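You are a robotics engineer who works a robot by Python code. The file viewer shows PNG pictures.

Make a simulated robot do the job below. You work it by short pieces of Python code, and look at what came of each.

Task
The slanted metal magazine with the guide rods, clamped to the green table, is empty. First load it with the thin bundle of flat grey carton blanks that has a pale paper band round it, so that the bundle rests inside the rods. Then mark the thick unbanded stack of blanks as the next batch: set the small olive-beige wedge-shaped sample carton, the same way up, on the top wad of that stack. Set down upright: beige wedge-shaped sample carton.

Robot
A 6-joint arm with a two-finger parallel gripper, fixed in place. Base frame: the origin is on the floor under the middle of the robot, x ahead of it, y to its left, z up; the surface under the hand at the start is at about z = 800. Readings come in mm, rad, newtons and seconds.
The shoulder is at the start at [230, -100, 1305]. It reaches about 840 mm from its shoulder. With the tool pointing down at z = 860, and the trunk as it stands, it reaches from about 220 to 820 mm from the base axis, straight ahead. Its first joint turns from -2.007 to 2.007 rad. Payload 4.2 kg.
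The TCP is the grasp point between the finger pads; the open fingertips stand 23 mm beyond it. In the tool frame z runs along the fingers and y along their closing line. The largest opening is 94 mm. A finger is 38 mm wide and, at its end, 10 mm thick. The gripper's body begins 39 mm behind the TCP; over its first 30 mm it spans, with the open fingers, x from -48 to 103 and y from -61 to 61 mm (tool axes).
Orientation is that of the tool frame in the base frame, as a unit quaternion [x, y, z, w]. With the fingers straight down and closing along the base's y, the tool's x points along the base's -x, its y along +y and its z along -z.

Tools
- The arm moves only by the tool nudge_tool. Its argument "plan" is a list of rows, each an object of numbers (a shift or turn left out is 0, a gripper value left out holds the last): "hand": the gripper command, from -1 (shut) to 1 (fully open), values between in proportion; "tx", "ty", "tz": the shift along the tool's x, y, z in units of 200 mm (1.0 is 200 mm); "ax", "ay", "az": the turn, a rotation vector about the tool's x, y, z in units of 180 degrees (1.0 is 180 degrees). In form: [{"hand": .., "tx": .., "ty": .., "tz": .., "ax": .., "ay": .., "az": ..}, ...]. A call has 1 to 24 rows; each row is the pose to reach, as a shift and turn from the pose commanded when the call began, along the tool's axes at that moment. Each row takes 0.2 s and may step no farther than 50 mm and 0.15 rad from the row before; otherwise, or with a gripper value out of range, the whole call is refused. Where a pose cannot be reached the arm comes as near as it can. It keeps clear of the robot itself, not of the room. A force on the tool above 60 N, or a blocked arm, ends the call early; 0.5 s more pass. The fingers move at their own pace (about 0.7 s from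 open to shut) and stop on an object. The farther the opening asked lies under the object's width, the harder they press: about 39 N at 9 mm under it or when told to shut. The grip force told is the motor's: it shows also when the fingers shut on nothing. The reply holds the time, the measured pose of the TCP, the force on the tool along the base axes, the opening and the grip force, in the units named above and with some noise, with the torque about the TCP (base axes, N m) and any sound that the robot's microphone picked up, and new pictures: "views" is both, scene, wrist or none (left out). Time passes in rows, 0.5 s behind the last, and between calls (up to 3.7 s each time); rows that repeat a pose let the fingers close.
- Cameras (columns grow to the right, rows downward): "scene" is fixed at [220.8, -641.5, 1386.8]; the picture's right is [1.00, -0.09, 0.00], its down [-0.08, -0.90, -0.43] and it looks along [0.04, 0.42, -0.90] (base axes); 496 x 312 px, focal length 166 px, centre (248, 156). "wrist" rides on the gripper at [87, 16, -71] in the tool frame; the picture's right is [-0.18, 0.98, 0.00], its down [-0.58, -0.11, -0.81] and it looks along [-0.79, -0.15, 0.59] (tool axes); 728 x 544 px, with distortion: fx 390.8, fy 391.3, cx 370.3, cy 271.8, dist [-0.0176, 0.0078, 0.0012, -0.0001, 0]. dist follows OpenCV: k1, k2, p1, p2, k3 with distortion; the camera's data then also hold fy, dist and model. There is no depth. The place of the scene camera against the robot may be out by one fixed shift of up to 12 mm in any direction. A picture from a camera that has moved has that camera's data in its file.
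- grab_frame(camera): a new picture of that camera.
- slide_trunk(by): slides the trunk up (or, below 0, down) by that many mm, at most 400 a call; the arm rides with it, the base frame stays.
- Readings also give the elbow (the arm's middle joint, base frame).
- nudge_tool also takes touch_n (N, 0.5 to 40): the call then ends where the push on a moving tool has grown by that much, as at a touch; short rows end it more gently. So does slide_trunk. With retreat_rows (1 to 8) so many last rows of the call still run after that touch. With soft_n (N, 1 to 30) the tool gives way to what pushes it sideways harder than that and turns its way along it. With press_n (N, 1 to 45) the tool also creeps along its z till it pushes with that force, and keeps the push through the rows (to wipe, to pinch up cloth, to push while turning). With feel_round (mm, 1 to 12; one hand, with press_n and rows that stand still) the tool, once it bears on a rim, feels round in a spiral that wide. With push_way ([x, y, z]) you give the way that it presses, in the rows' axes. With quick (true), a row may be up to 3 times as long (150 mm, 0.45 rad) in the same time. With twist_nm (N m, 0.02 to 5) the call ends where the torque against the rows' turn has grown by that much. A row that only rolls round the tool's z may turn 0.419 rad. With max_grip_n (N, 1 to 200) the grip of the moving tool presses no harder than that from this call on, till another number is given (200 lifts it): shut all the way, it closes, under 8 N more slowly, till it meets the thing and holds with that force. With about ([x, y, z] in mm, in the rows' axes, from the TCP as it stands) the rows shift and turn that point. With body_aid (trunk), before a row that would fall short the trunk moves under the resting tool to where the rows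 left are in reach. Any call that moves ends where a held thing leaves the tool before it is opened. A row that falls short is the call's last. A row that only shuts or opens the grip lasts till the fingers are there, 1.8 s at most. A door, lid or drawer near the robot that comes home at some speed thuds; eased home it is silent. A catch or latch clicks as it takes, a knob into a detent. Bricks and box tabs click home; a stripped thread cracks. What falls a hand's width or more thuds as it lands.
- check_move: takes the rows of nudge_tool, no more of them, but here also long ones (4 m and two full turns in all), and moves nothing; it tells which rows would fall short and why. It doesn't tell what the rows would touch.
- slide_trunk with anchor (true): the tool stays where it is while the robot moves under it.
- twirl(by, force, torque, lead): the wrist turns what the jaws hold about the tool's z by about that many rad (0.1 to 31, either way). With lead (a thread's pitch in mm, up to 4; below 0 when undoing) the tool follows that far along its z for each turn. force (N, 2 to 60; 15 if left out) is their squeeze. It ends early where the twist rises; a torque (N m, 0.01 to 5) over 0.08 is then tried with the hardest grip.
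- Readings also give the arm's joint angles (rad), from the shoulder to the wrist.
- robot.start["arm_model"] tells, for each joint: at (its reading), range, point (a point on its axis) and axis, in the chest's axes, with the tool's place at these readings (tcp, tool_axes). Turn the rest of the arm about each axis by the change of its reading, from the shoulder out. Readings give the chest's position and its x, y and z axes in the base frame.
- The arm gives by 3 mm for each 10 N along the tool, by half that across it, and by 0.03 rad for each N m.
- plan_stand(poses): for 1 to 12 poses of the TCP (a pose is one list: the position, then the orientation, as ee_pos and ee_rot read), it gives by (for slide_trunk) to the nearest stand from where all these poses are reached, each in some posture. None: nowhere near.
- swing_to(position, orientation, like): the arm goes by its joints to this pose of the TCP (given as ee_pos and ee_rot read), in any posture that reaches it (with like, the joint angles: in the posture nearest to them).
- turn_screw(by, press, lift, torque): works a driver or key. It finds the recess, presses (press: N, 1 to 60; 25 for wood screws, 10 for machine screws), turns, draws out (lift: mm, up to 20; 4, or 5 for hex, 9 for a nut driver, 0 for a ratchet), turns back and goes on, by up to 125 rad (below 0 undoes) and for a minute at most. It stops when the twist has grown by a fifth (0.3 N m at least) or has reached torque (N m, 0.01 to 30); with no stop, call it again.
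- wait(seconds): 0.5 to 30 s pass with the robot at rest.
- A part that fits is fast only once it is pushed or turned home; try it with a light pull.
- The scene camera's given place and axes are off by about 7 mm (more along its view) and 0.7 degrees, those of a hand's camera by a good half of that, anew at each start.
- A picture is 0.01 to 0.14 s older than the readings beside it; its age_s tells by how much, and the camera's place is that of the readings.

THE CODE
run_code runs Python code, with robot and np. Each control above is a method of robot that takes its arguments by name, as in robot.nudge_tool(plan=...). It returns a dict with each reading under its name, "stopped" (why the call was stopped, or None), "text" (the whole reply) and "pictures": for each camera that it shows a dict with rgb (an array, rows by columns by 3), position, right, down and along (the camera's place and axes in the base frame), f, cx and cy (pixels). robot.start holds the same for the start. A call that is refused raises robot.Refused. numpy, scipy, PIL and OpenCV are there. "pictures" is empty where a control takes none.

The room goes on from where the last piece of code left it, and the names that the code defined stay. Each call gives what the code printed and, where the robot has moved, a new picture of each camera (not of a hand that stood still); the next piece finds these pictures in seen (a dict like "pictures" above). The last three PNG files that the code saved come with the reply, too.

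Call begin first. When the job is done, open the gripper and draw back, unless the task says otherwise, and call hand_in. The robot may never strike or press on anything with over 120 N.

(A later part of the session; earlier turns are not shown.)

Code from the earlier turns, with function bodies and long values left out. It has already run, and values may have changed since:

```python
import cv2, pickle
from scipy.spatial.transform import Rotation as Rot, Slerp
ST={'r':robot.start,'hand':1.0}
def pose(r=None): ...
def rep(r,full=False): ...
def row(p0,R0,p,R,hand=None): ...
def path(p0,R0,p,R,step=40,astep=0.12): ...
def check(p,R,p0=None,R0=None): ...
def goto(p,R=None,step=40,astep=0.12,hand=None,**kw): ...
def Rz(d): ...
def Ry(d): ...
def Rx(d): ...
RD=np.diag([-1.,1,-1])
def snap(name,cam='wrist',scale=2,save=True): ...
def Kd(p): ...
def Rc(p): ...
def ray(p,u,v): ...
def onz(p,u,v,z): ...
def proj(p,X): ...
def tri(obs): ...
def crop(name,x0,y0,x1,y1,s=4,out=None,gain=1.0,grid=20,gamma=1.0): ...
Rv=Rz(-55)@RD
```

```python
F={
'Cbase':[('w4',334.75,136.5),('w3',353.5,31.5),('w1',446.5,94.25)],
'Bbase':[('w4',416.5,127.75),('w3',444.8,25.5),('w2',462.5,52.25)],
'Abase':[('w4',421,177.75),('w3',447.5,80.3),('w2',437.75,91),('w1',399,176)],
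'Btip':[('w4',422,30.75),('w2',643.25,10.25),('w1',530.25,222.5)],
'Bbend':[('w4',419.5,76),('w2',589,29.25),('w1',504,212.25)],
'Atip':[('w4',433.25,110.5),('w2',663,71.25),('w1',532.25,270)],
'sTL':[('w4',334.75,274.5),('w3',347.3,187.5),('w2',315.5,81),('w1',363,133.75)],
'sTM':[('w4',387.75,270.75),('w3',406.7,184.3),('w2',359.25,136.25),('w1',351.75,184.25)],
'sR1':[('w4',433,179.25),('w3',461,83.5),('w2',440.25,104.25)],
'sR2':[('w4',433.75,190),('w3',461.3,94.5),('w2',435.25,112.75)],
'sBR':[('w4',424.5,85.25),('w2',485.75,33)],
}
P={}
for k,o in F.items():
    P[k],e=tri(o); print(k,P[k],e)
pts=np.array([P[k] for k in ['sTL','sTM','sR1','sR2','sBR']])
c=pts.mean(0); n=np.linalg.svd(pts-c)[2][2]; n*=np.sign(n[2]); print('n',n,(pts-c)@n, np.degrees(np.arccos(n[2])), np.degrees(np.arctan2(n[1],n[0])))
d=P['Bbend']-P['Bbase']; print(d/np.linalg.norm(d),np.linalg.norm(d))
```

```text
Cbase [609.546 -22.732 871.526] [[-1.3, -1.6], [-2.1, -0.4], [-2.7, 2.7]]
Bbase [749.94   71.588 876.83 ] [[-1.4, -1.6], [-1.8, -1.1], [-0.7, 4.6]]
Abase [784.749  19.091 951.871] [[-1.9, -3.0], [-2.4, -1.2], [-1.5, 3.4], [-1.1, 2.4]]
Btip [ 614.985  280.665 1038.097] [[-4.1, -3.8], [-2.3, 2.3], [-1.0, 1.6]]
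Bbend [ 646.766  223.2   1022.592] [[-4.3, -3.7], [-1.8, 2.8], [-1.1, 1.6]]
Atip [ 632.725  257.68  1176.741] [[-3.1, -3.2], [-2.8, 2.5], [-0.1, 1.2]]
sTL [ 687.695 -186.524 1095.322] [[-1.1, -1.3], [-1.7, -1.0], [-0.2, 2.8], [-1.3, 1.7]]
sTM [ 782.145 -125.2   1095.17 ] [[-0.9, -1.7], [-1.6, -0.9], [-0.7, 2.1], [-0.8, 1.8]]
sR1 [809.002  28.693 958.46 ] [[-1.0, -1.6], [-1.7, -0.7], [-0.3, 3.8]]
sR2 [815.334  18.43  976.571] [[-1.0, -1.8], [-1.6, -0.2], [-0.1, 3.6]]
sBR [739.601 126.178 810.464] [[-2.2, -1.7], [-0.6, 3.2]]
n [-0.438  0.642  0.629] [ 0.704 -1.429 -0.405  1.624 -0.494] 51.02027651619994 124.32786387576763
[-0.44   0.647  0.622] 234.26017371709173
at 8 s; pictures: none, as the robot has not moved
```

```python
from scipy.optimize import least_squares
AM=robot.start['arm_model']; q_at=np.array(AM['at']); PT=np.array(AM['point']); AX=np.array(AM['axis']); RNG=np.array(AM['range'])
TA=np.array(AM['tool_axes']).T
def fk(q,cz=None,links=False):
    if cz is None: cz=ST['r']['chest position'][2]
    R=np.eye(3);t=np.zeros(3);L=[]
    for i in range(7):
        L.append(R@PT[i]+t)
        if i==2: continue
        Ri=Rot.from_rotvec(AX[i]/np.linalg.norm(AX[i])*(q[i]-q_at[i])).as_matrix()
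        t=t+R@(PT[i]-Ri@PT[i]); R=R@Ri
    c=np.array([230,-1.2,cz])
    p=R@np.array(AM['tcp'])+t+c
    if links: return p,R@TA,np.array(L)+c
    return p,R@TA
IDX=[0,1,3,4,5,6]
def ik(p,R,q0=None,cz=None):
    if q0 is None: q0=ST['r']['joint angles']
    q0=np.array(q0,float)
    lo=RNG[IDX,0];hi=RNG[IDX,1]
    def f(x):
        q=np.zeros(7);q[IDX]=x; a,b=fk(q,cz)
        return np.r_[(a-p)/300,Rot.from_matrix(b@R.T).as_rotvec()]
    s=least_squares(f,np.clip(q0[IDX],lo+1e-4,hi-1e-4),bounds=(lo,hi))
    q=np.zeros(7);q[IDX]=s.x
    return q,np.linalg.norm(s.fun)
def ik_all(p,R,cz=None):
    # analytic
    if cz is None: cz=ST['r']['chest position'][2]
    p=np.array(p,float); W=p-R[:,2]*177.0; S=np.array([229.9,-101.1,cz]); d=W-S
    L1,L2=351.4,312.3; D=np.linalg.norm(d)
    if D>L1+L2: return []
    el=np.arccos(np.clip((D*D-L1*L1-L2*L2)/(2*L1*L2),-1,1))
    out=[]
    for sg in (1,-1):
        az=np.arctan2(sg*d[1],sg*d[0]); rr=sg*np.hypot(d[0],d[1])
        th=np.arctan2(rr,d[2]); q2=th-np.arctan2(L2*np.sin(el),L1+L2*np.cos(el))
        fa=q2+el; Rf=Rz(np.degrees(az))@Ry(np.degrees(fa))
        M=Rf.T@R
        for s6 in (1,-1):
            b=s6*np.arccos(np.clip(M[2,2],-1,1)); a=np.arctan2(s6*M[1,2],s6*M[0,2]); c=np.arctan2(s6*M[2,1],-s6*M[2,0])
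            out.append(np.array([-az,q2,0,el,-a,b,c]))
    return out
def inrange(q,m=0.0): return np.all(q[IDX]>=RNG[IDX,0]+m) and np.all(q[IDX]<=RNG[IDX,1]-m)
p0,R0=pose(); print(fk(ST['r']['joint angles']),p0,R0); print(ST['r']['joint angles']); print(ik_all(p0,R0))
print(ik_all(np.array(robot.start['ee_pos']),RD)[0],robot.start['joint angles'])
```

```text
(array([ 506.307,  364.459, 1512.957]), array([[-0.595,  0.804,  0.   ],
       [ 0.804,  0.594,  0.006],
       [ 0.005,  0.004, -1.   ]])) [ 507.4  365.2 1512.8] [[-0.594  0.805 -0.003]
 [ 0.805  0.594  0.004]
 [ 0.004 -0.    -1.   ]]
[-1.035, 0.815, 0.0, 0.291, 0.007, 2.03, 1.963]
[]
[ 0.883  0.233  0.     0.936 -0.     1.973 -0.883] [0.887, 0.129, 0.0, 1.157, -0.003, 1.854, -0.881]
at 8 s; pictures: none, as the robot has not moved
```

```python
def ik_all(p,R,cz=None):
    if cz is None: cz=ST['r']['chest position'][2]
    p=np.array(p,float); W=p-R[:,2]*177.0; S=np.array([229.9,-101.1,cz]); d=W-S
    L1,L2=351.6,312.4; D=np.linalg.norm(d)
    if D>L1+L2: return []
    el0=np.arccos(np.clip((D*D-L1*L1-L2*L2)/(2*L1*L2),-1,1))
    out=[]
    for sg in (1,-1):
      for el in (el0,-el0):
        az=np.arctan2(sg*d[1],sg*d[0]); rr=sg*np.hypot(d[0],d[1])
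        th=np.arctan2(rr,d[2]); q2=th-np.arctan2(L2*np.sin(el),L1+L2*np.cos(el))-0.1039
        q4=el+0.2212
        Rf=Rz(np.degrees(az))@Ry(np.degrees(q2+q4))
        M=Rf.T@R
        for s6 in (1,-1):
            b=s6*np.arccos(np.clip(M[2,2],-1,1)); a=np.arctan2(s6*M[1,2],s6*M[0,2]); c=np.arctan2(s6*M[2,1],-s6*M[2,0])
            out.append(np.array([-az,q2,0,q4,-a,b,c]))
    return out
print(ik_all(p0,R0)[0],ST['r']['joint angles'])
print(ik_all(np.array(robot.start['ee_pos']),RD)[0],robot.start['joint angles'])
def sols(p,R,cz=None,m=0): return [q for q in ik_all(p,R,cz) if inrange(q,m)]
def cgoto(p,R=None,**kw):
    if R is None: R=pose()[1]
    t=check(p,R)
    if 'every row' not in t:
        print('NOT MOVED:',t); return None
    return goto(p,R,**kw)
cgoto([520,150,1500],Rz(-80)@RD)
snap('w5',save=False)
cgoto([560,-80,1450],Rz(-115)@RD)
snap('w6');
```

```text
Traceback (most recent call last):
  File "code9", line 20, in <module>
    print(ik_all(p0,R0)[0],ST['r']['joint angles'])
          ~~~~~~~~~~~~~^^^
IndexError: list index out of range
at 8 s; pictures: none, as the robot has not moved
```

```python
print(ik_all(np.array(robot.start['ee_pos']),RD)[0],robot.start['joint angles'])
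def sols(p,R,cz=None,m=0): return [q for q in ik_all(p,R,cz) if inrange(q,m)]
def cgoto(p,R=None,**kw):
    if R is None: R=pose()[1]
    t=check(p,R)
    if 'every row' not in t:
        print('NOT MOVED:',t); return None
    return goto(p,R,**kw)
cgoto([520,220,1480],Rz(-60)@RD)
snap('w5',save=False)
cgoto([560,-80,1450],Rz(-115)@RD)
snap('w6');
```

```text
[ 0.883  0.129  0.     1.159 -0.     1.855 -0.883] [0.887, 0.129, 0.0, 1.157, -0.003, 1.854, -0.881]
t 9.5 pos [ 514.2  218.7 1477.9] x [-0.498  0.867  0.   ] y [0.867 0.498 0.004] z [ 0.004  0.002 -1.   ] F [-0.2, -0.1, 0.4] T [-0.02, -0.04, 0.0] w 94.0 gf 0.0 stop None
   q [-0.846, 0.229, 0.0, 1.401, 0.023, 1.506, 1.873] elbow [309.4, -14.1, 1639.4] chest z 1304.8
t 11.6 pos [ 560.8  -77.3 1449.9] x [ 0.424  0.906 -0.002] y [ 0.906 -0.424 -0.001] z [-0.002 -0.001 -1.   ] F [-0.2, 0.0, 1.0] T [0.01, -0.02, 0.01] w 94.0 gf 0.0 stop None
   q [-0.072, -0.045, 0.0, 1.824, 0.009, 1.365, 2.072] elbow [250.6, -102.2, 1654.9] chest z 1304.8
at 12 s; pictures: scene, wrist, w6.png
```

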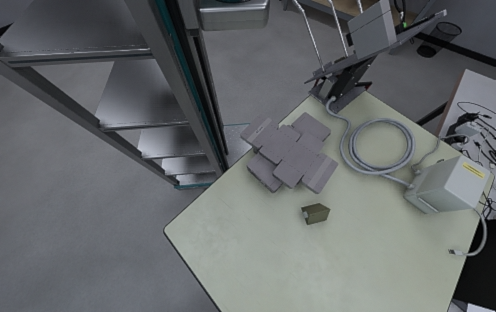

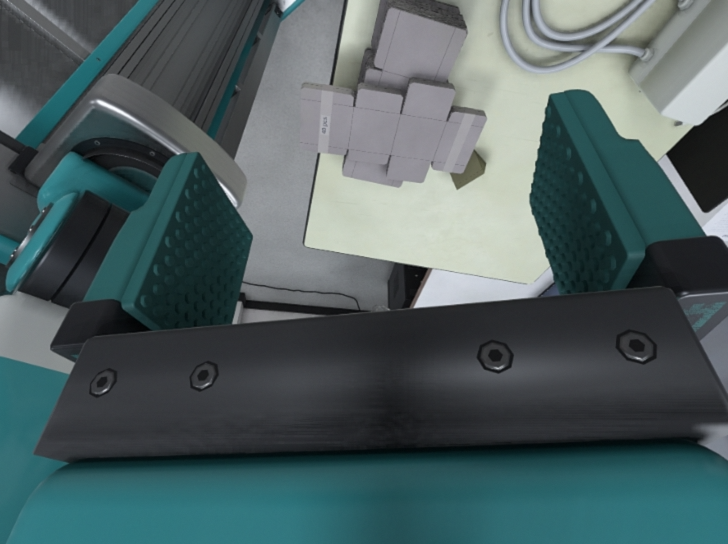

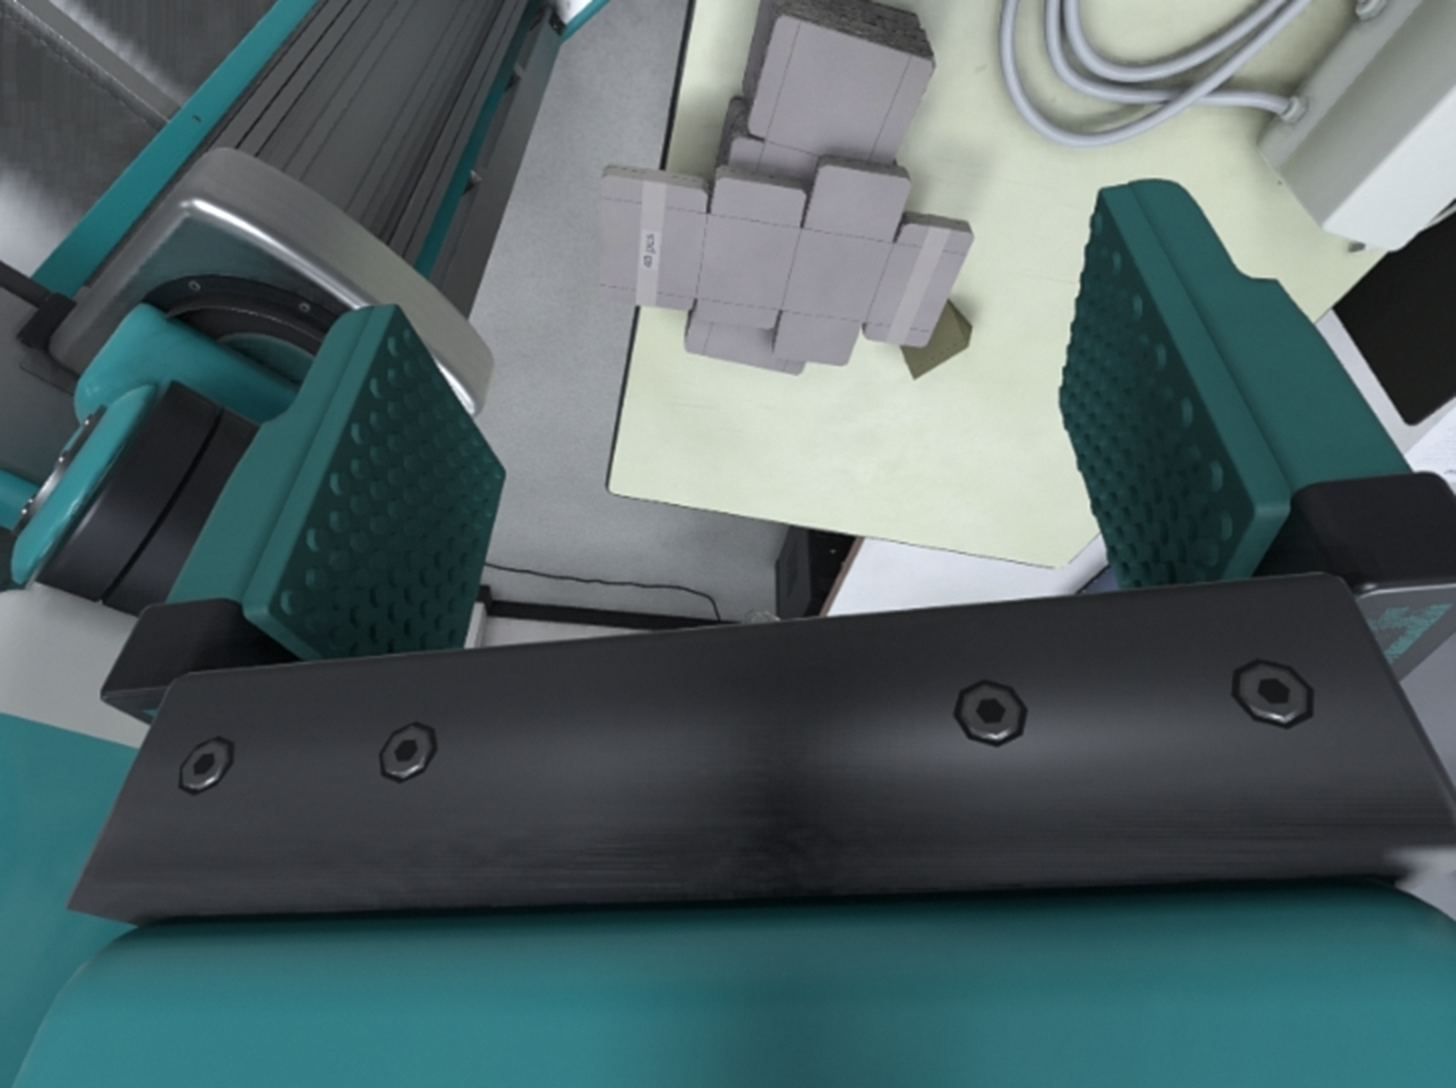

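```python
CM=np.array([87.,16,-71]); VD=np.array([-0.515,-0.061,0.855]); VD/=np.linalg.norm(VD)
def viewposes(target,dirv,dist,cz=None,m=0.08):
    dirv=np.array(dirv,float);dirv/=np.linalg.norm(dirv)
    Rb=Rot.align_vectors([dirv],[VD])[0].as_matrix(); out=[]
    qn=np.array(ST['r']['joint angles'])
    for a in range(0,360,15):
        R=Rot.from_rotvec(dirv*np.radians(a)).as_matrix()@Rb
        p=np.array(target)-dirv*dist-R@CM
        for q in sols(p,R,cz,m): out.append((np.abs(q-qn).max(),p,R,q))
    out.sort(key=lambda x:x[0]); return out
for o in viewposes([390,-400,890],[0,0,-1],480): print(round(o[0],2),o[1],o[2][:,0],o[2][:,2],o[3])
print(onz('w6',302,88,890),onz('w6',486,118,890))
```

```text
1.5 [ 355.643 -418.601 1263.512] [0.61  0.602 0.515] [ 0.416  0.31  -0.855] [ 1.432  0.321  0.     2.105 -0.545  1.068  0.598]
1.53 [ 352.553 -388.859 1263.512] [ 0.857 -0.005  0.515] [ 0.513 -0.074 -0.855] [ 1.455  0.097  0.     2.441 -0.927  0.678  0.95 ]
1.54 [ 351.999 -409.075 1263.512] [0.745 0.424 0.515] [ 0.482  0.192 -0.855] [ 1.463  0.25   0.     2.218 -0.661  0.95   0.713]
1.55 [ 350.945 -398.931 1263.512] [0.829 0.217 0.515] [ 0.515  0.061 -0.855] [ 1.474  0.174  0.     2.332 -0.788  0.821  0.828]
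1.59 [ 361.628 -426.86  1263.512] [0.433 0.74  0.515] [ 0.321  0.407 -0.855] [ 1.385  0.385  0.     1.999 -0.438  1.173  0.478]
1.72 [ 369.547 -433.288 1263.512] [0.227 0.827 0.515] [ 0.205  0.477 -0.855] [ 1.327  0.44   0.     1.906 -0.335  1.263  0.353]
1.85 [ 378.859 -437.447 1263.512] [0.005 0.857 0.515] [ 0.074  0.513 -0.855] [ 1.263  0.483  0.     1.829 -0.235  1.335  0.219]
1.99 [ 388.931 -439.055 1263.512] [-0.217  0.829  0.515] [-0.061  0.515 -0.855] [ 1.194  0.514  0.     1.774 -0.136  1.385  0.08 ]
2.14 [ 399.075 -438.001 1263.512] [-0.424  0.745  0.515] [-0.192  0.482 -0.855] [ 1.122  0.531  0.     1.745 -0.036  1.411 -0.065]
2.28 [ 408.601 -434.357 1263.512] [-0.602  0.61   0.515] [-0.31   0.416 -0.855] [ 1.049  0.532  0.     1.742  0.063  1.41  -0.211]
2.43 [ 416.86  -428.372 1263.512] [-0.74   0.433  0.515] [-0.407  0.321 -0.855] [ 0.977  0.518  0.     1.767  0.162  1.383 -0.355]
2.57 [ 423.288 -420.453 1263.512] [-0.827  0.227  0.515] [-0.477  0.205 -0.855] [ 0.908  0.49   0.     1.817  0.26   1.331 -0.494]
2.7 [ 427.447 -411.141 1263.512] [-0.857  0.005  0.515] [-0.513  0.074 -0.855] [ 0.842  0.449  0.     1.89   0.358  1.258 -0.626]
2.82 [ 429.055 -401.069 1263.512] [-0.829 -0.217  0.515] [-0.515 -0.061 -0.855] [ 0.783  0.396  0.     1.981  0.458  1.166 -0.75 ]
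2.94 [ 428.001 -390.925 1263.512] [-0.745 -0.424  0.515] [-0.482 -0.192 -0.855] [ 0.734  0.334  0.     2.085  0.563  1.059 -0.867]
3.05 [ 424.357 -381.399 1263.512] [-0.61  -0.602  0.515] [-0.416 -0.31  -0.855] [ 0.699  0.264  0.     2.197  0.676  0.94  -0.98 ]
3.16 [ 418.372 -373.14  1263.512] [-0.433 -0.74   0.515] [-0.321 -0.407 -0.855] [ 0.684  0.189  0.     2.311  0.799  0.809 -1.092]
3.28 [ 410.453 -366.712 1263.512] [-0.227 -0.827  0.515] [-0.205 -0.477 -0.855] [ 0.696  0.111  0.     2.421  0.934  0.666 -1.21 ]
[ 318.174 -218.194  890.   ] [ 547.828 -450.447  890.   ]
at 12 s; pictures: none, as the robot has not moved
```

```python
vp=viewposes([420,-360,890],[0,0,-1],480)
o=min(vp,key=lambda o:abs(o[3][4])+abs(o[3][6]-0.3)); print(o[1],o[3])
cgoto([500,-340,1450],Rz(-70)@RD); snap('w7',save=False)
cgoto(o[1],o[2]); snap('w8');
```

```text
[ 408.859 -397.447 1263.512] [ 1.166  0.422  0.     1.937 -0.287  1.273  0.277]
t 13.7 pos [ 500.6 -339.6 1452.1] x [-0.343  0.939  0.002] y [0.939 0.343 0.003] z [ 0.002  0.003 -1.   ] F [0.1, -1.1, -0.4] T [0.03, -0.02, -0.04] w 94.0 gf 0.0 stop None
   q [0.731, 0.042, 0.0, 1.726, -0.021, 1.374, 0.51] elbow [269.0, -132.1, 1651.1] chest z 1304.8
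t 15.4 pos [ 408.4 -398.1 1262.8] x [0.001 0.855 0.518] y [ 0.997 -0.04   0.065] z [ 0.076  0.516 -0.853] F [0.0, 0.4, 0.7] T [-0.03, 0.01, -0.01] w 94.0 gf 0.2 stop None
   q [1.279, 0.464, 0.0, 1.913, -0.654, 1.197, 0.874] elbow [284.6, -280.6, 1606.2] chest z 1304.9
at 15 s; pictures: scene, wrist, w8.png
```

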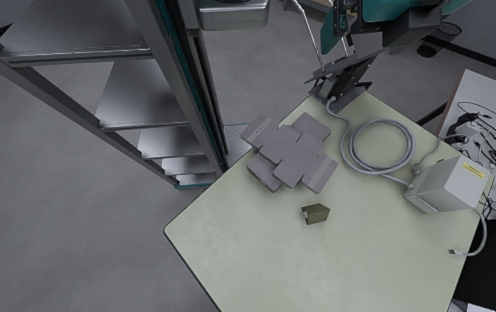

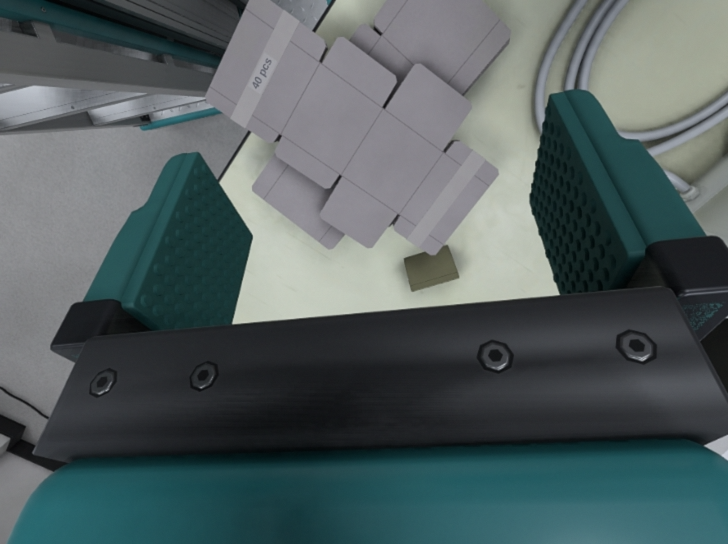

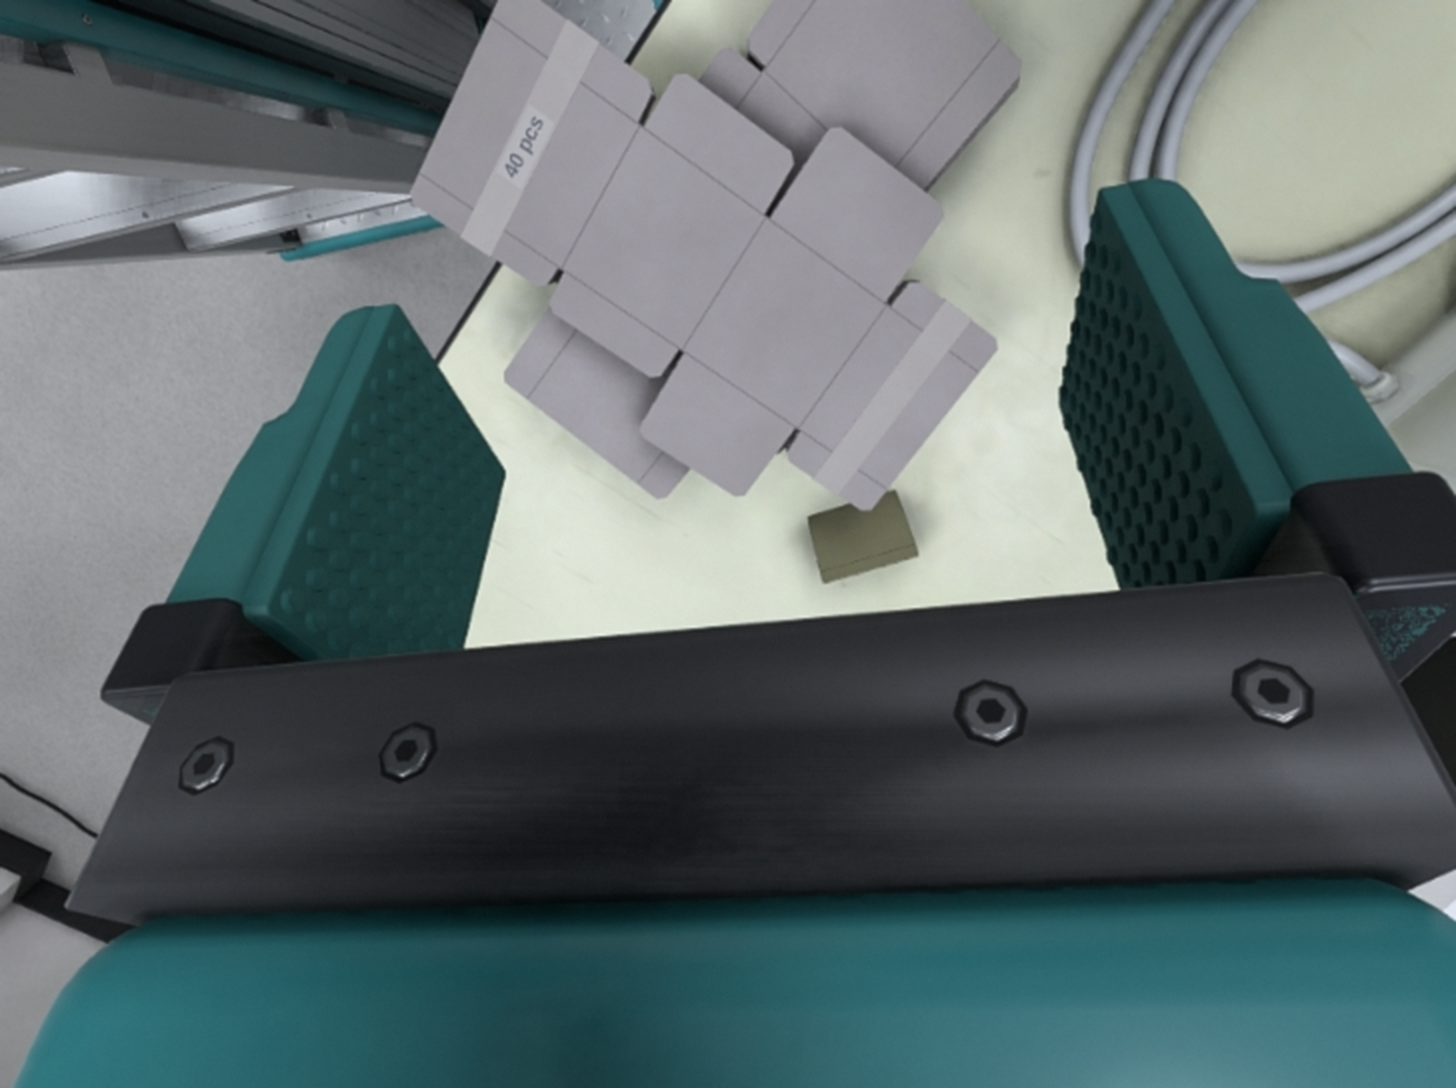

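```python
q=ST['r']['joint angles']; print(fk(q,links=True)); print(pose()); print(ST['r']['text'])
r=robot.wait(seconds=0.5); rep(r)
print(sols(*pose()))
```

```text
(array([ 408.544, -398.344, 1263.081]), array([[-0.001,  0.997,  0.077],
       [ 0.856, -0.039,  0.515],
       [ 0.516,  0.067, -0.854]]), array([[ 229.9  , -101.1  , 1205.   ],
       [ 229.896, -101.099, 1305.   ],
       [ 243.417, -146.055, 1398.789],
       [ 284.325, -282.21 , 1601.463],
       [ 338.601, -462.737, 1457.767],
       [ 394.945, -489.482, 1414.204],
       [ 400.292, -453.388, 1354.465]]))
(array([ 408.4, -398.1, 1262.8]), array([[ 0.001,  0.997,  0.076],
       [ 0.855, -0.04 ,  0.516],
       [ 0.518,  0.065, -0.853]]))
clock: 15.4
ee_pos: [408.4, -398.1, 1262.8]
ee_rot: [0.688, 0.673, 0.216, -0.164]
ft_force: [0.0, 0.4, 0.7]
wrist_torque: [-0.03, 0.01, -0.01]
grip_width: 94.0
finger_force: 0.2
joint angles: [1.279, 0.464, 0.0, 1.913, -0.654, 1.197, 0.874]
elbow: [284.6, -280.6, 1606.2]
joints allow a turn about the tool's z of: [2.094, -3.84]
trunk travel left (down, up): [-900.0, 90.0]
chest position: [230.0, -1.2, 1304.9]
chest axes: [[1.0, 0.0001, -0.0001], [-0.0001, 1.0, 0.0001], [0.0001, -0.0001, 1.0]]
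t 15.9 pos [ 408.7 -397.1 1264.3] x [0.001 0.857 0.516] y [ 0.997 -0.04   0.065] z [ 0.077  0.514 -0.854] F [0.1, 0.0, 0.1] T [0.01, 0.0, 0.0] w 94.0 gf 0.0 stop None
   q [1.279, 0.463, 0.0, 1.911, -0.653, 1.201, 0.874] elbow [284.6, -280.6, 1606.2] chest z 1304.8
[array([ 1.167,  0.42 ,  0.   ,  1.938, -0.289,  1.275,  0.272])]
at 16 s; pictures: scene, wrist
```

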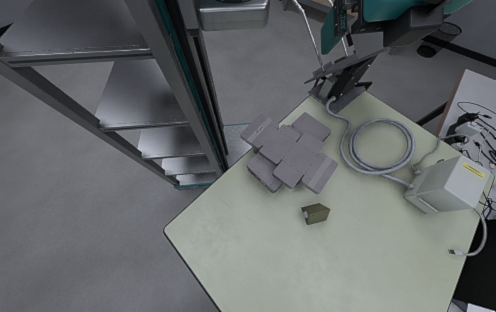

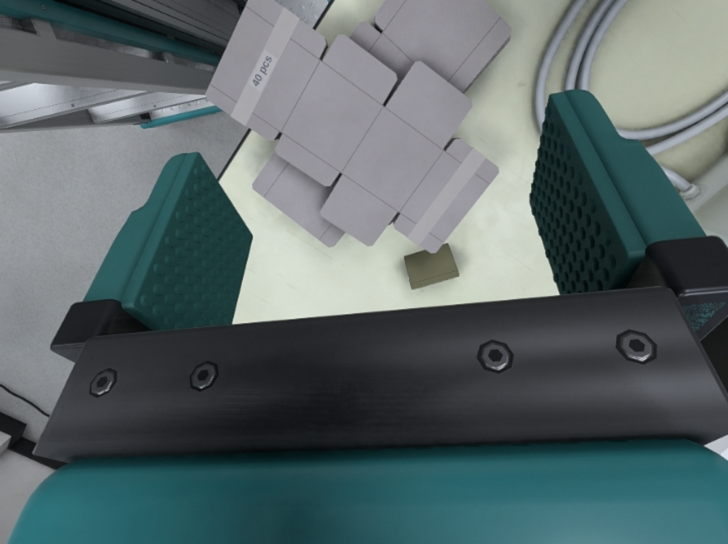

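```python
AXn=AX/np.maximum(np.linalg.norm(AX,axis=1,keepdims=True),1e-9)
def skew(a): return np.array([[0,-a[2],a[1]],[a[2],0,-a[0]],[-a[1],a[0],0]])
SK=[skew(a) for a in AXn]; SK2=[k@k for k in SK]; TCP0=np.array(AM['tcp'])
def fkj(q,cz):
    R=np.eye(3);t=np.zeros(3);L=[];A=[]
    for i in IDX:
        L.append(R@PT[i]+t);A.append(R@AXn[i]); d=q[i]-q_at[i]
        Ri=np.eye(3)+np.sin(d)*SK[i]+(1-np.cos(d))*SK2[i]
        t=t+R@(PT[i]-Ri@PT[i]); R=R@Ri
    c=np.array([230,-1.2,cz]); p=R@TCP0+t; L=np.array(L);A=np.array(A)
    J=np.vstack([np.cross(A,p-L).T/300,A.T])
    return p+c,R@TA,J,L+c
def ikn(p,R,q0,cz,it=40):
    q=np.array(q0,float)
    for k in range(it):
        a,b,J,_=fkj(q,cz); e=np.r_[(p-a)/300,cv2.Rodrigues(R@b.T)[0].ravel()]
        n=np.linalg.norm(e)
        if n<1e-3: return q,n
        dq=np.linalg.solve(J.T@J+(1e-4+0.02*n*n)*np.eye(6),J.T@e); dq*=min(1,0.5/np.abs(dq).max())
        q[IDX]=np.clip(q[IDX]+dq,RNG[IDX,0],RNG[IDX,1])
    return q,n
def margin(q): return min((q[IDX]-RNG[IDX,0]).min(),(RNG[IDX,1]-q[IDX]).min())
def sols(p,R,cz=None,m=0):
    if cz is None: cz=ST['r']['chest position'][2]
    p=np.array(p,float); W=p-177*R[:,2]; az=np.clip(-np.arctan2(W[1]+101,W[0]-230),-1.9,1.9); out=[]
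    for s in ([az,0.6,0,1.5,0,0.8,0],[az,0.6,0,1.8,0,-1.0,0],[az,1.5,0,1.0,0,0,2.2],[az,1.5,0,1.0,0,0,-2.2]):
        q,e=ikn(p,R,s,cz,25)
        if e<3e-3 and margin(q)>=m and not any(np.abs(q-o).max()<0.05 for o in out): out.append(q)
    return out
print(sols(*pose()))
def still(name,**k):
    ST['r']=robot.wait(seconds=0.6); return snap(name,**k)
p0,R0=pose()
cgoto(p0+[-25,45,-20]); still('w9',save=False); crop('w9',180,0,540,310,s=4,out='a.png')
```

```text
[array([ 1.277,  0.459,  0.   ,  1.916, -0.655,  1.198,  0.878])]
t 16.7 pos [ 383.2 -354.6 1242.6] x [0.001 0.857 0.516] y [ 0.997 -0.04   0.065] z [ 0.077  0.514 -0.854] F [0.5, -1.2, 0.4] T [0.04, 0.01, 0.0] w 94.0 gf 0.0 stop None
   q [1.281, 0.38, 0.0, 2.133, -0.485, 1.082, 0.691] elbow [277.3, -257.7, 1615.4] chest z 1304.8
at 17 s; pictures: scene, wrist, a.png
```

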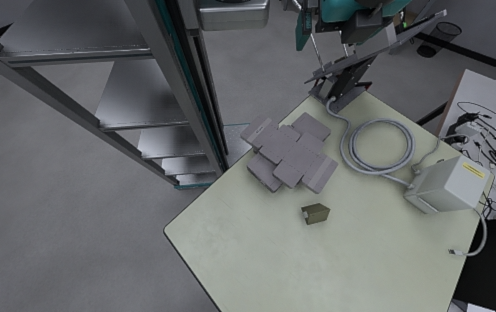

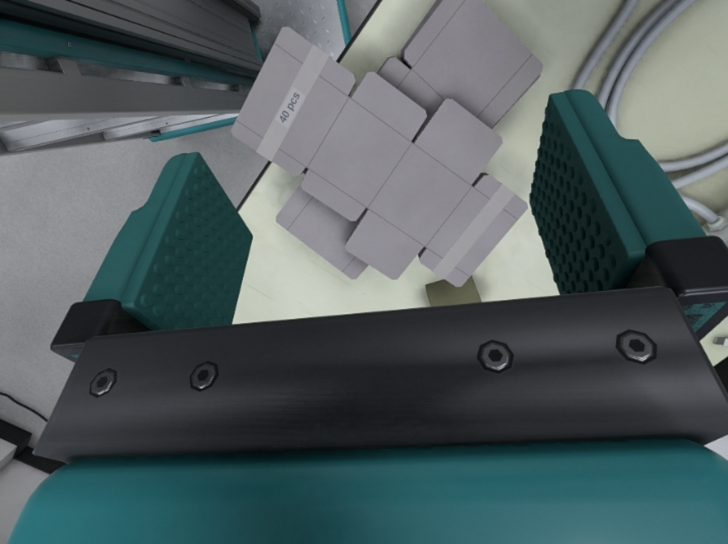

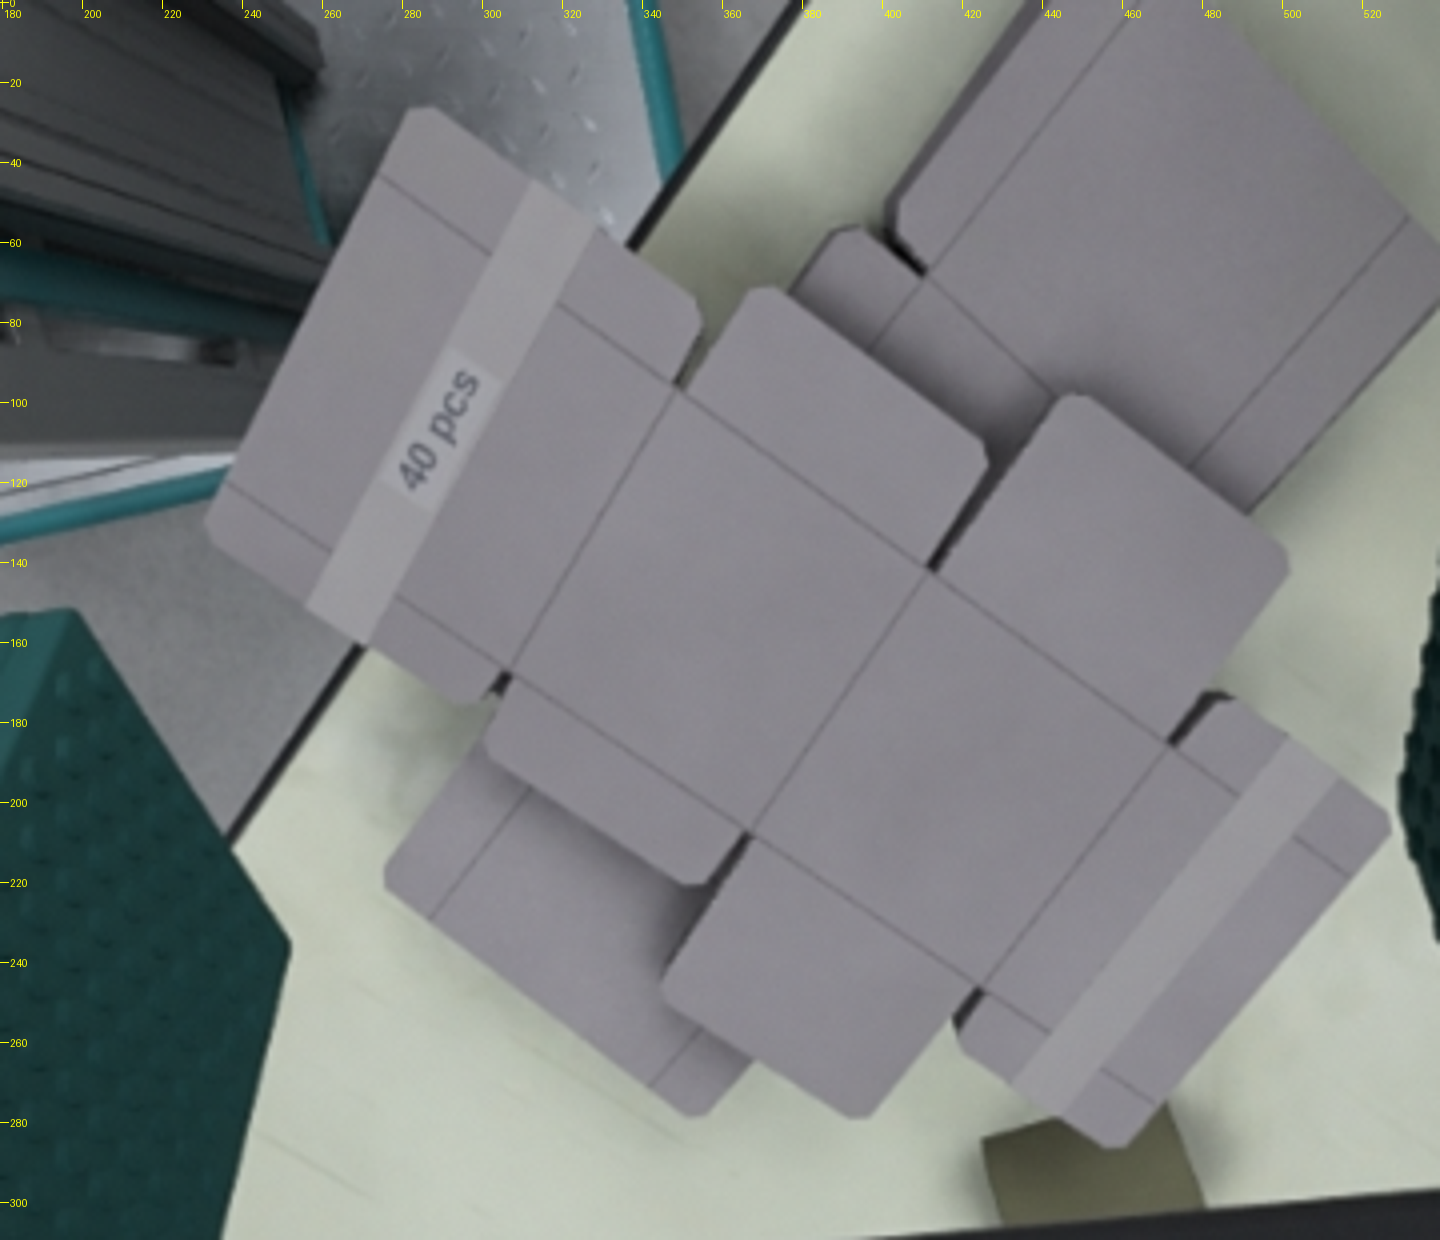

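```python
import time; t0=time.time()
for tg,dv,di in [([430,-480,860],[0.1,0.7,-0.7],420),([430,-480,860],[-0.55,0.35,-0.75],420),([450,-590,830],[0.5,-0.1,-0.85],330)]:
    print(tg,dv)
    for o in viewposes(tg,dv,di)[:5]: print('  ',round(o[0],2),o[1],o[2][:,0],o[2][:,2],o[3])
print(time.time()-t0)
```

```text
[430, -480, 860] [0.1, 0.7, -0.7]
   2.95 [ 416.663 -677.441 1106.284] [-0.224 -0.944 -0.244] [-0.087  0.268 -0.959] [ 1.302  1.43   0.     0.396 -0.394  1.603 -2.262]
   3.15 [ 407.151 -674.251 1108.115] [-0.002 -0.971 -0.239] [ 0.045  0.239 -0.97 ] [ 1.357  1.29   0.     0.692 -0.478  1.364 -2.462]
   3.3 [ 416.663 -677.441 1106.284] [-0.224 -0.944 -0.244] [-0.087  0.268 -0.959] [ 1.259  1.368  0.     0.525 -0.008  1.534 -2.606]
[430, -480, 860] [-0.55, 0.35, -0.75]
   1.79 [ 600.315 -556.091 1114.989] [ 0.551 -0.828 -0.108] [-0.369 -0.126 -0.921] [0.676 1.306 0.    0.703 1.021 1.175 2.481]
   1.86 [ 578.356 -575.047 1122.246] [ 0.942 -0.302 -0.149] [-0.103  0.163 -0.981] [ 0.945  1.147  0.     0.933 -0.038  1.254  2.551]
   1.9 [ 584.553 -566.984 1121.464] [ 0.847 -0.503 -0.173] [-0.173  0.047 -0.984] [0.858 1.113 0.    1.012 0.251 1.155 2.594]
   1.96 [ 592.043 -560.518 1118.989] [ 0.713 -0.682 -0.159] [-0.264 -0.051 -0.963] [0.771 1.143 0.    0.985 0.527 1.117 2.652]
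[450, -590, 830] [0.5, -0.1, -0.85]
   0.98 [ 348.868 -603.087 1032.695] [-0.698  0.708  0.106] [ 0.218  0.352 -0.91 ] [ 1.493  1.213  0.     1.197 -0.494  1.029 -0.29 ]
   1.09 [ 305.581 -582.972 1004.866] [0.336 0.597 0.728] [ 0.825  0.186 -0.534] [ 1.846  1.47   0.     1.139 -1.24   0.666  1.308]
   1.09 [ 340.275 -605.89  1027.97 ] [-0.529  0.826  0.192] [ 0.327  0.408 -0.853] [ 1.575  1.32   0.     1.037 -0.801  1.101  0.146]
   1.21 [ 309.666 -591.667 1008.292] [0.202 0.748 0.632] [ 0.756  0.29  -0.586] [ 1.807  1.528  0.     0.925 -1.334  0.814  1.281]
   1.33 [ 356.669 -597.855 1036.669] [-0.838  0.544  0.044] [ 0.123  0.267 -0.956] [ 1.417  1.128  0.     1.333 -0.27   0.914 -0.639]
2.2449119091033936
at 17 s; pictures: none, as the robot has not moved
```

```python
R1=Rz(0)@RD
cgoto([400,-540,1170],Rz(-25)@RD)
cgoto([385,-590,1060],Rz(0)@RD); still('w10',save=False); crop('w10',140,0,620,300,s=3,out='a.png')
cgoto([400,-630,1060],Rz(60)@RD); still('w11',save=False)
cgoto([430,-630,1080],Rz(100)@RD); still('w12',save=False); crop('w11',140,0,620,300,s=3,out='b.png'); crop('w12',140,0,620,300,s=3,out='c.png')
```

```text
t 19.9 pos [ 401.4 -540.2 1170.8] x [-0.908  0.42   0.002] y [ 0.42   0.908 -0.   ] z [-0.002  0.    -1.   ] F [0.4, -0.4, -0.7] T [-0.02, 0.04, -0.03] w 94.0 gf 0.2 stop None
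   q [1.199, 0.658, 0.0, 1.775, 0.002, 0.71, -0.766] elbow [314.9, -325.1, 1558.0] chest z 1304.8
t 21.2 pos [ 381.8 -591.5 1059.3] x [-1.     0.004  0.002] y [ 0.004  1.    -0.006] z [-0.002 -0.006 -1.   ] F [0.4, 0.2, 0.9] T [-0.01, -0.04, 0.0] w 94.0 gf 0.2 stop None
   q [1.269, 0.97, 0.0, 1.574, 0.005, 0.593, -1.267] elbow [321.6, -395.6, 1472.3] chest z 1304.9
t 24.0 pos [ 400.  -627.8 1061.1] x [-0.496 -0.868  0.001] y [-0.868  0.496  0.003] z [-0.003  0.001 -1.   ] F [0.2, -1.0, 0.3] T [0.04, -0.01, 0.0] w 94.0 gf 0.1 stop None
   q [1.26, 1.058, 0.0, 1.356, 0.0, 0.73, -2.311] elbow [329.6, -408.3, 1446.3] chest z 1304.8
t 26.2 pos [ 429.9 -630.5 1078.1] x [ 0.17  -0.985  0.003] y [-0.985 -0.17  -0.003] z [ 0.003 -0.003 -1.   ] F [0.0, 0.1, -0.6] T [-0.03, 0.01, 0.01] w 94.0 gf 0.1 stop None
   q [1.211, 1.044, 0.0, 1.311, -0.002, 0.782, -2.951] elbow [344.5, -400.0, 1445.4] chest z 1304.8
at 27 s; pictures: scene, wrist, a.png, b.png, c.png
```

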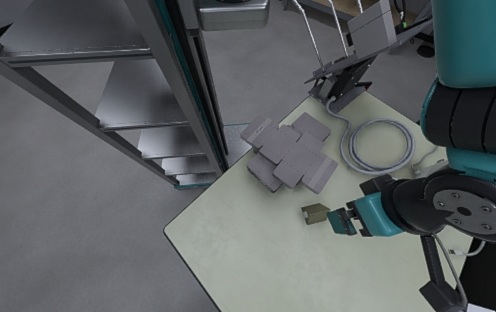

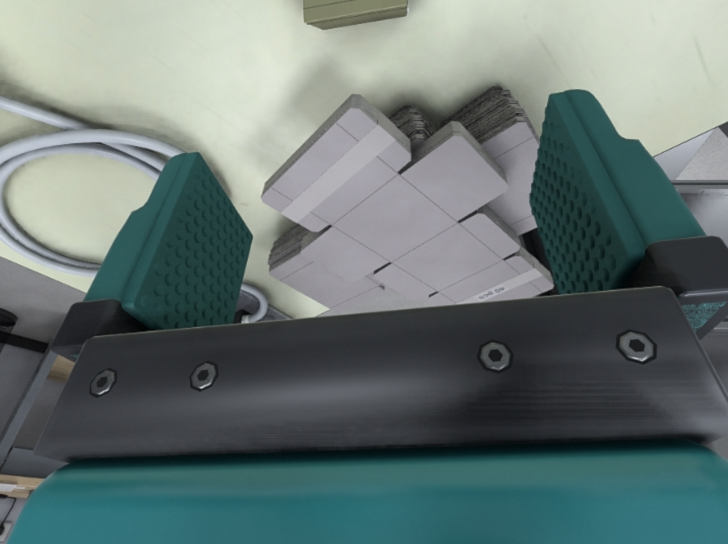

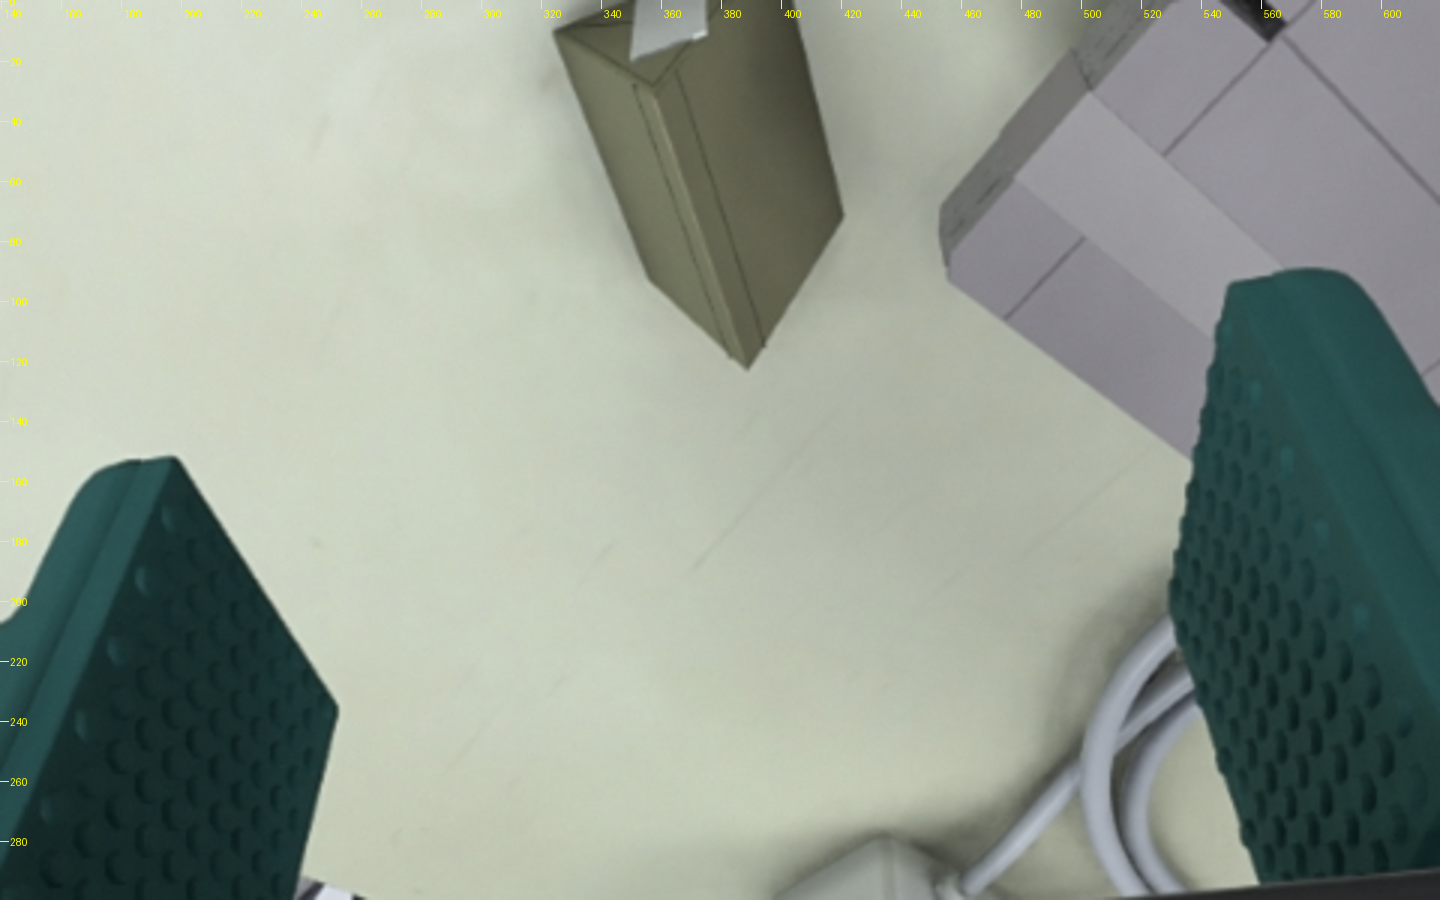

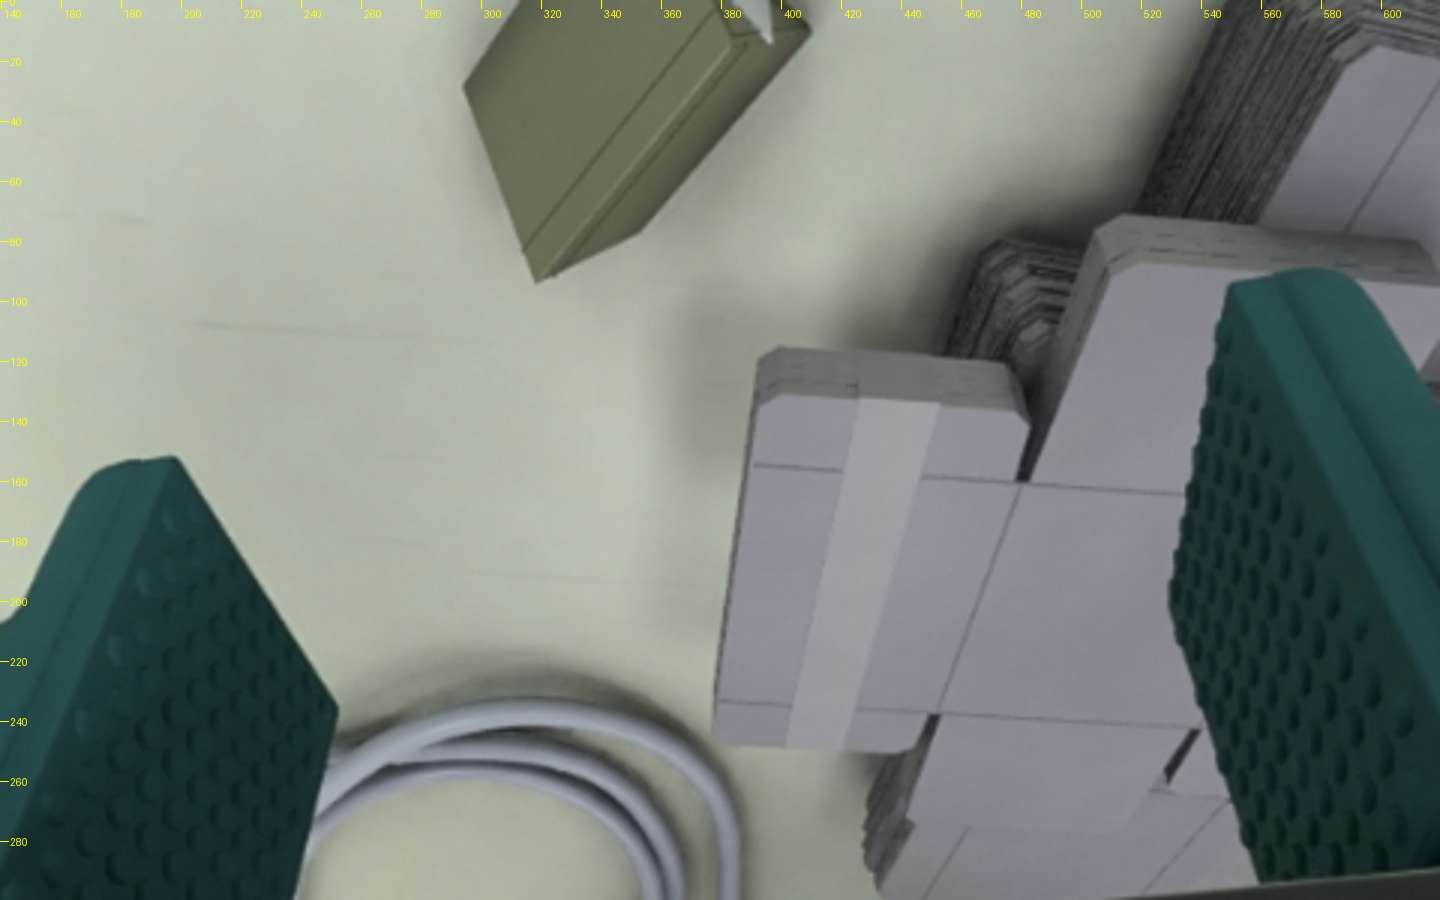

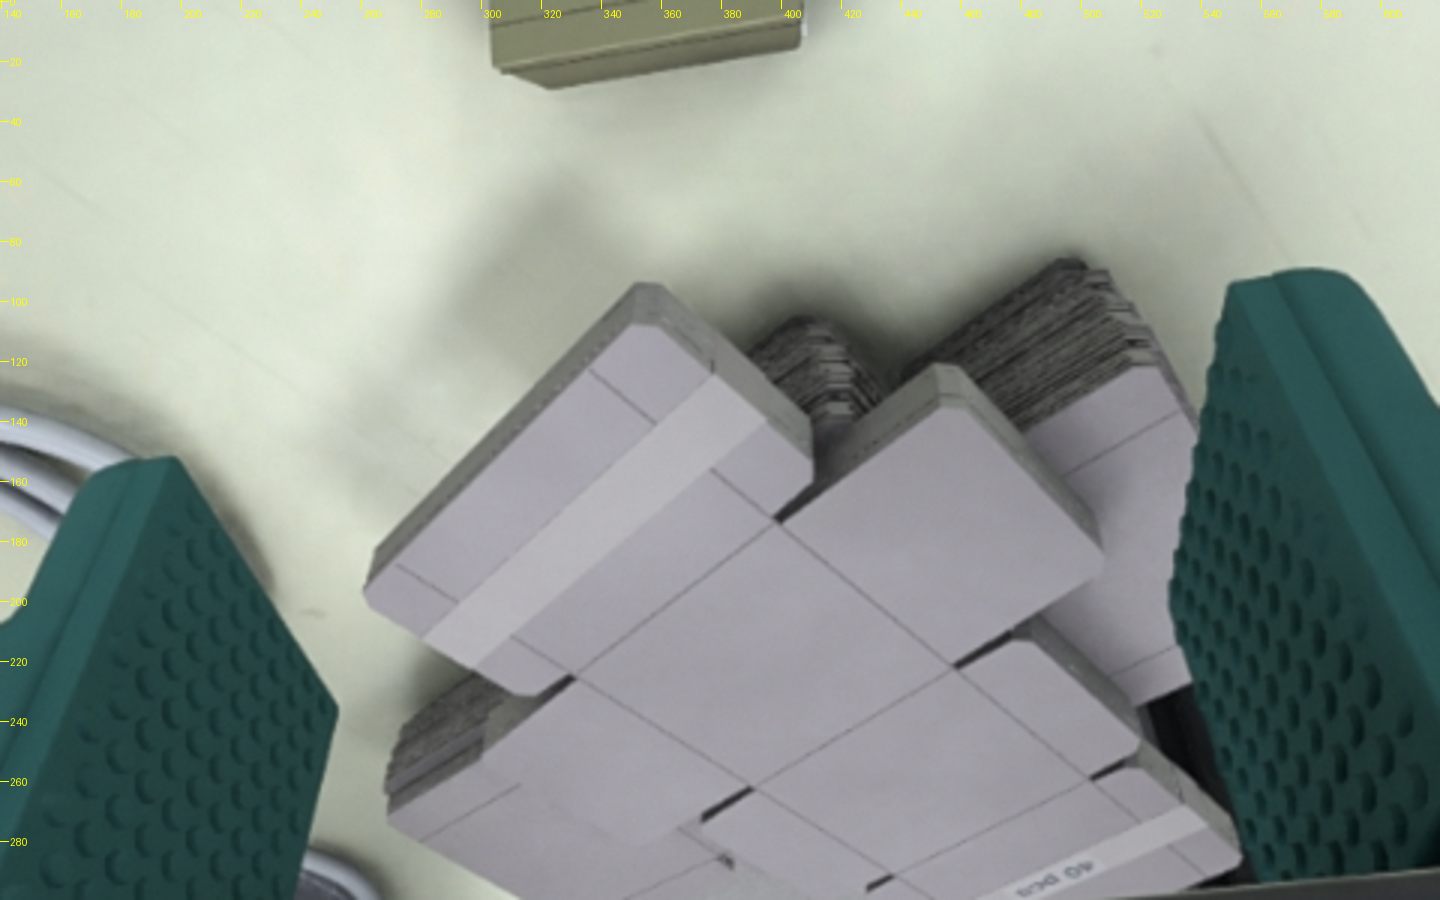

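```python
cgoto([420,-690,1020],Rz(70)@RD); still('w13',save=False); crop('w13',240,0,560,260,s=4,out='a.png')
cgoto([330,-625,1020],Rz(15)@RD); still('w14',save=False); crop('w14',240,0,560,260,s=4,out='b.png')
crop('w8',180,0,540,310,s=4,out='c.png');
```

```text
t 28.2 pos [ 421.5 -690.9 1019.2] x [-0.344 -0.939 -0.004] y [-0.939  0.344 -0.001] z [ 0.002  0.004 -1.   ] F [0.0, 0.3, 0.1] T [-0.03, -0.03, -0.03] w 94.0 gf 0.0 stop None
   q [1.258, 1.339, 0.0, 0.86, 0.0, 0.942, -2.478] elbow [335.7, -432.0, 1352.1] chest z 1304.9
t 31.0 pos [ 329.8 -623.8 1020.6] x [-0.966 -0.26   0.004] y [-0.26   0.966 -0.003] z [-0.003 -0.004 -1.   ] F [-0.5, 0.6, 0.0] T [0.01, 0.01, 0.01] w 94.0 gf 0.1 stop None
   q [1.382, 1.093, 0.0, 1.445, 0.005, 0.597, -1.648] elbow [291.6, -421.4, 1434.1] chest z 1304.8
at 32 s; pictures: scene, wrist, a.png, b.png, c.png
```

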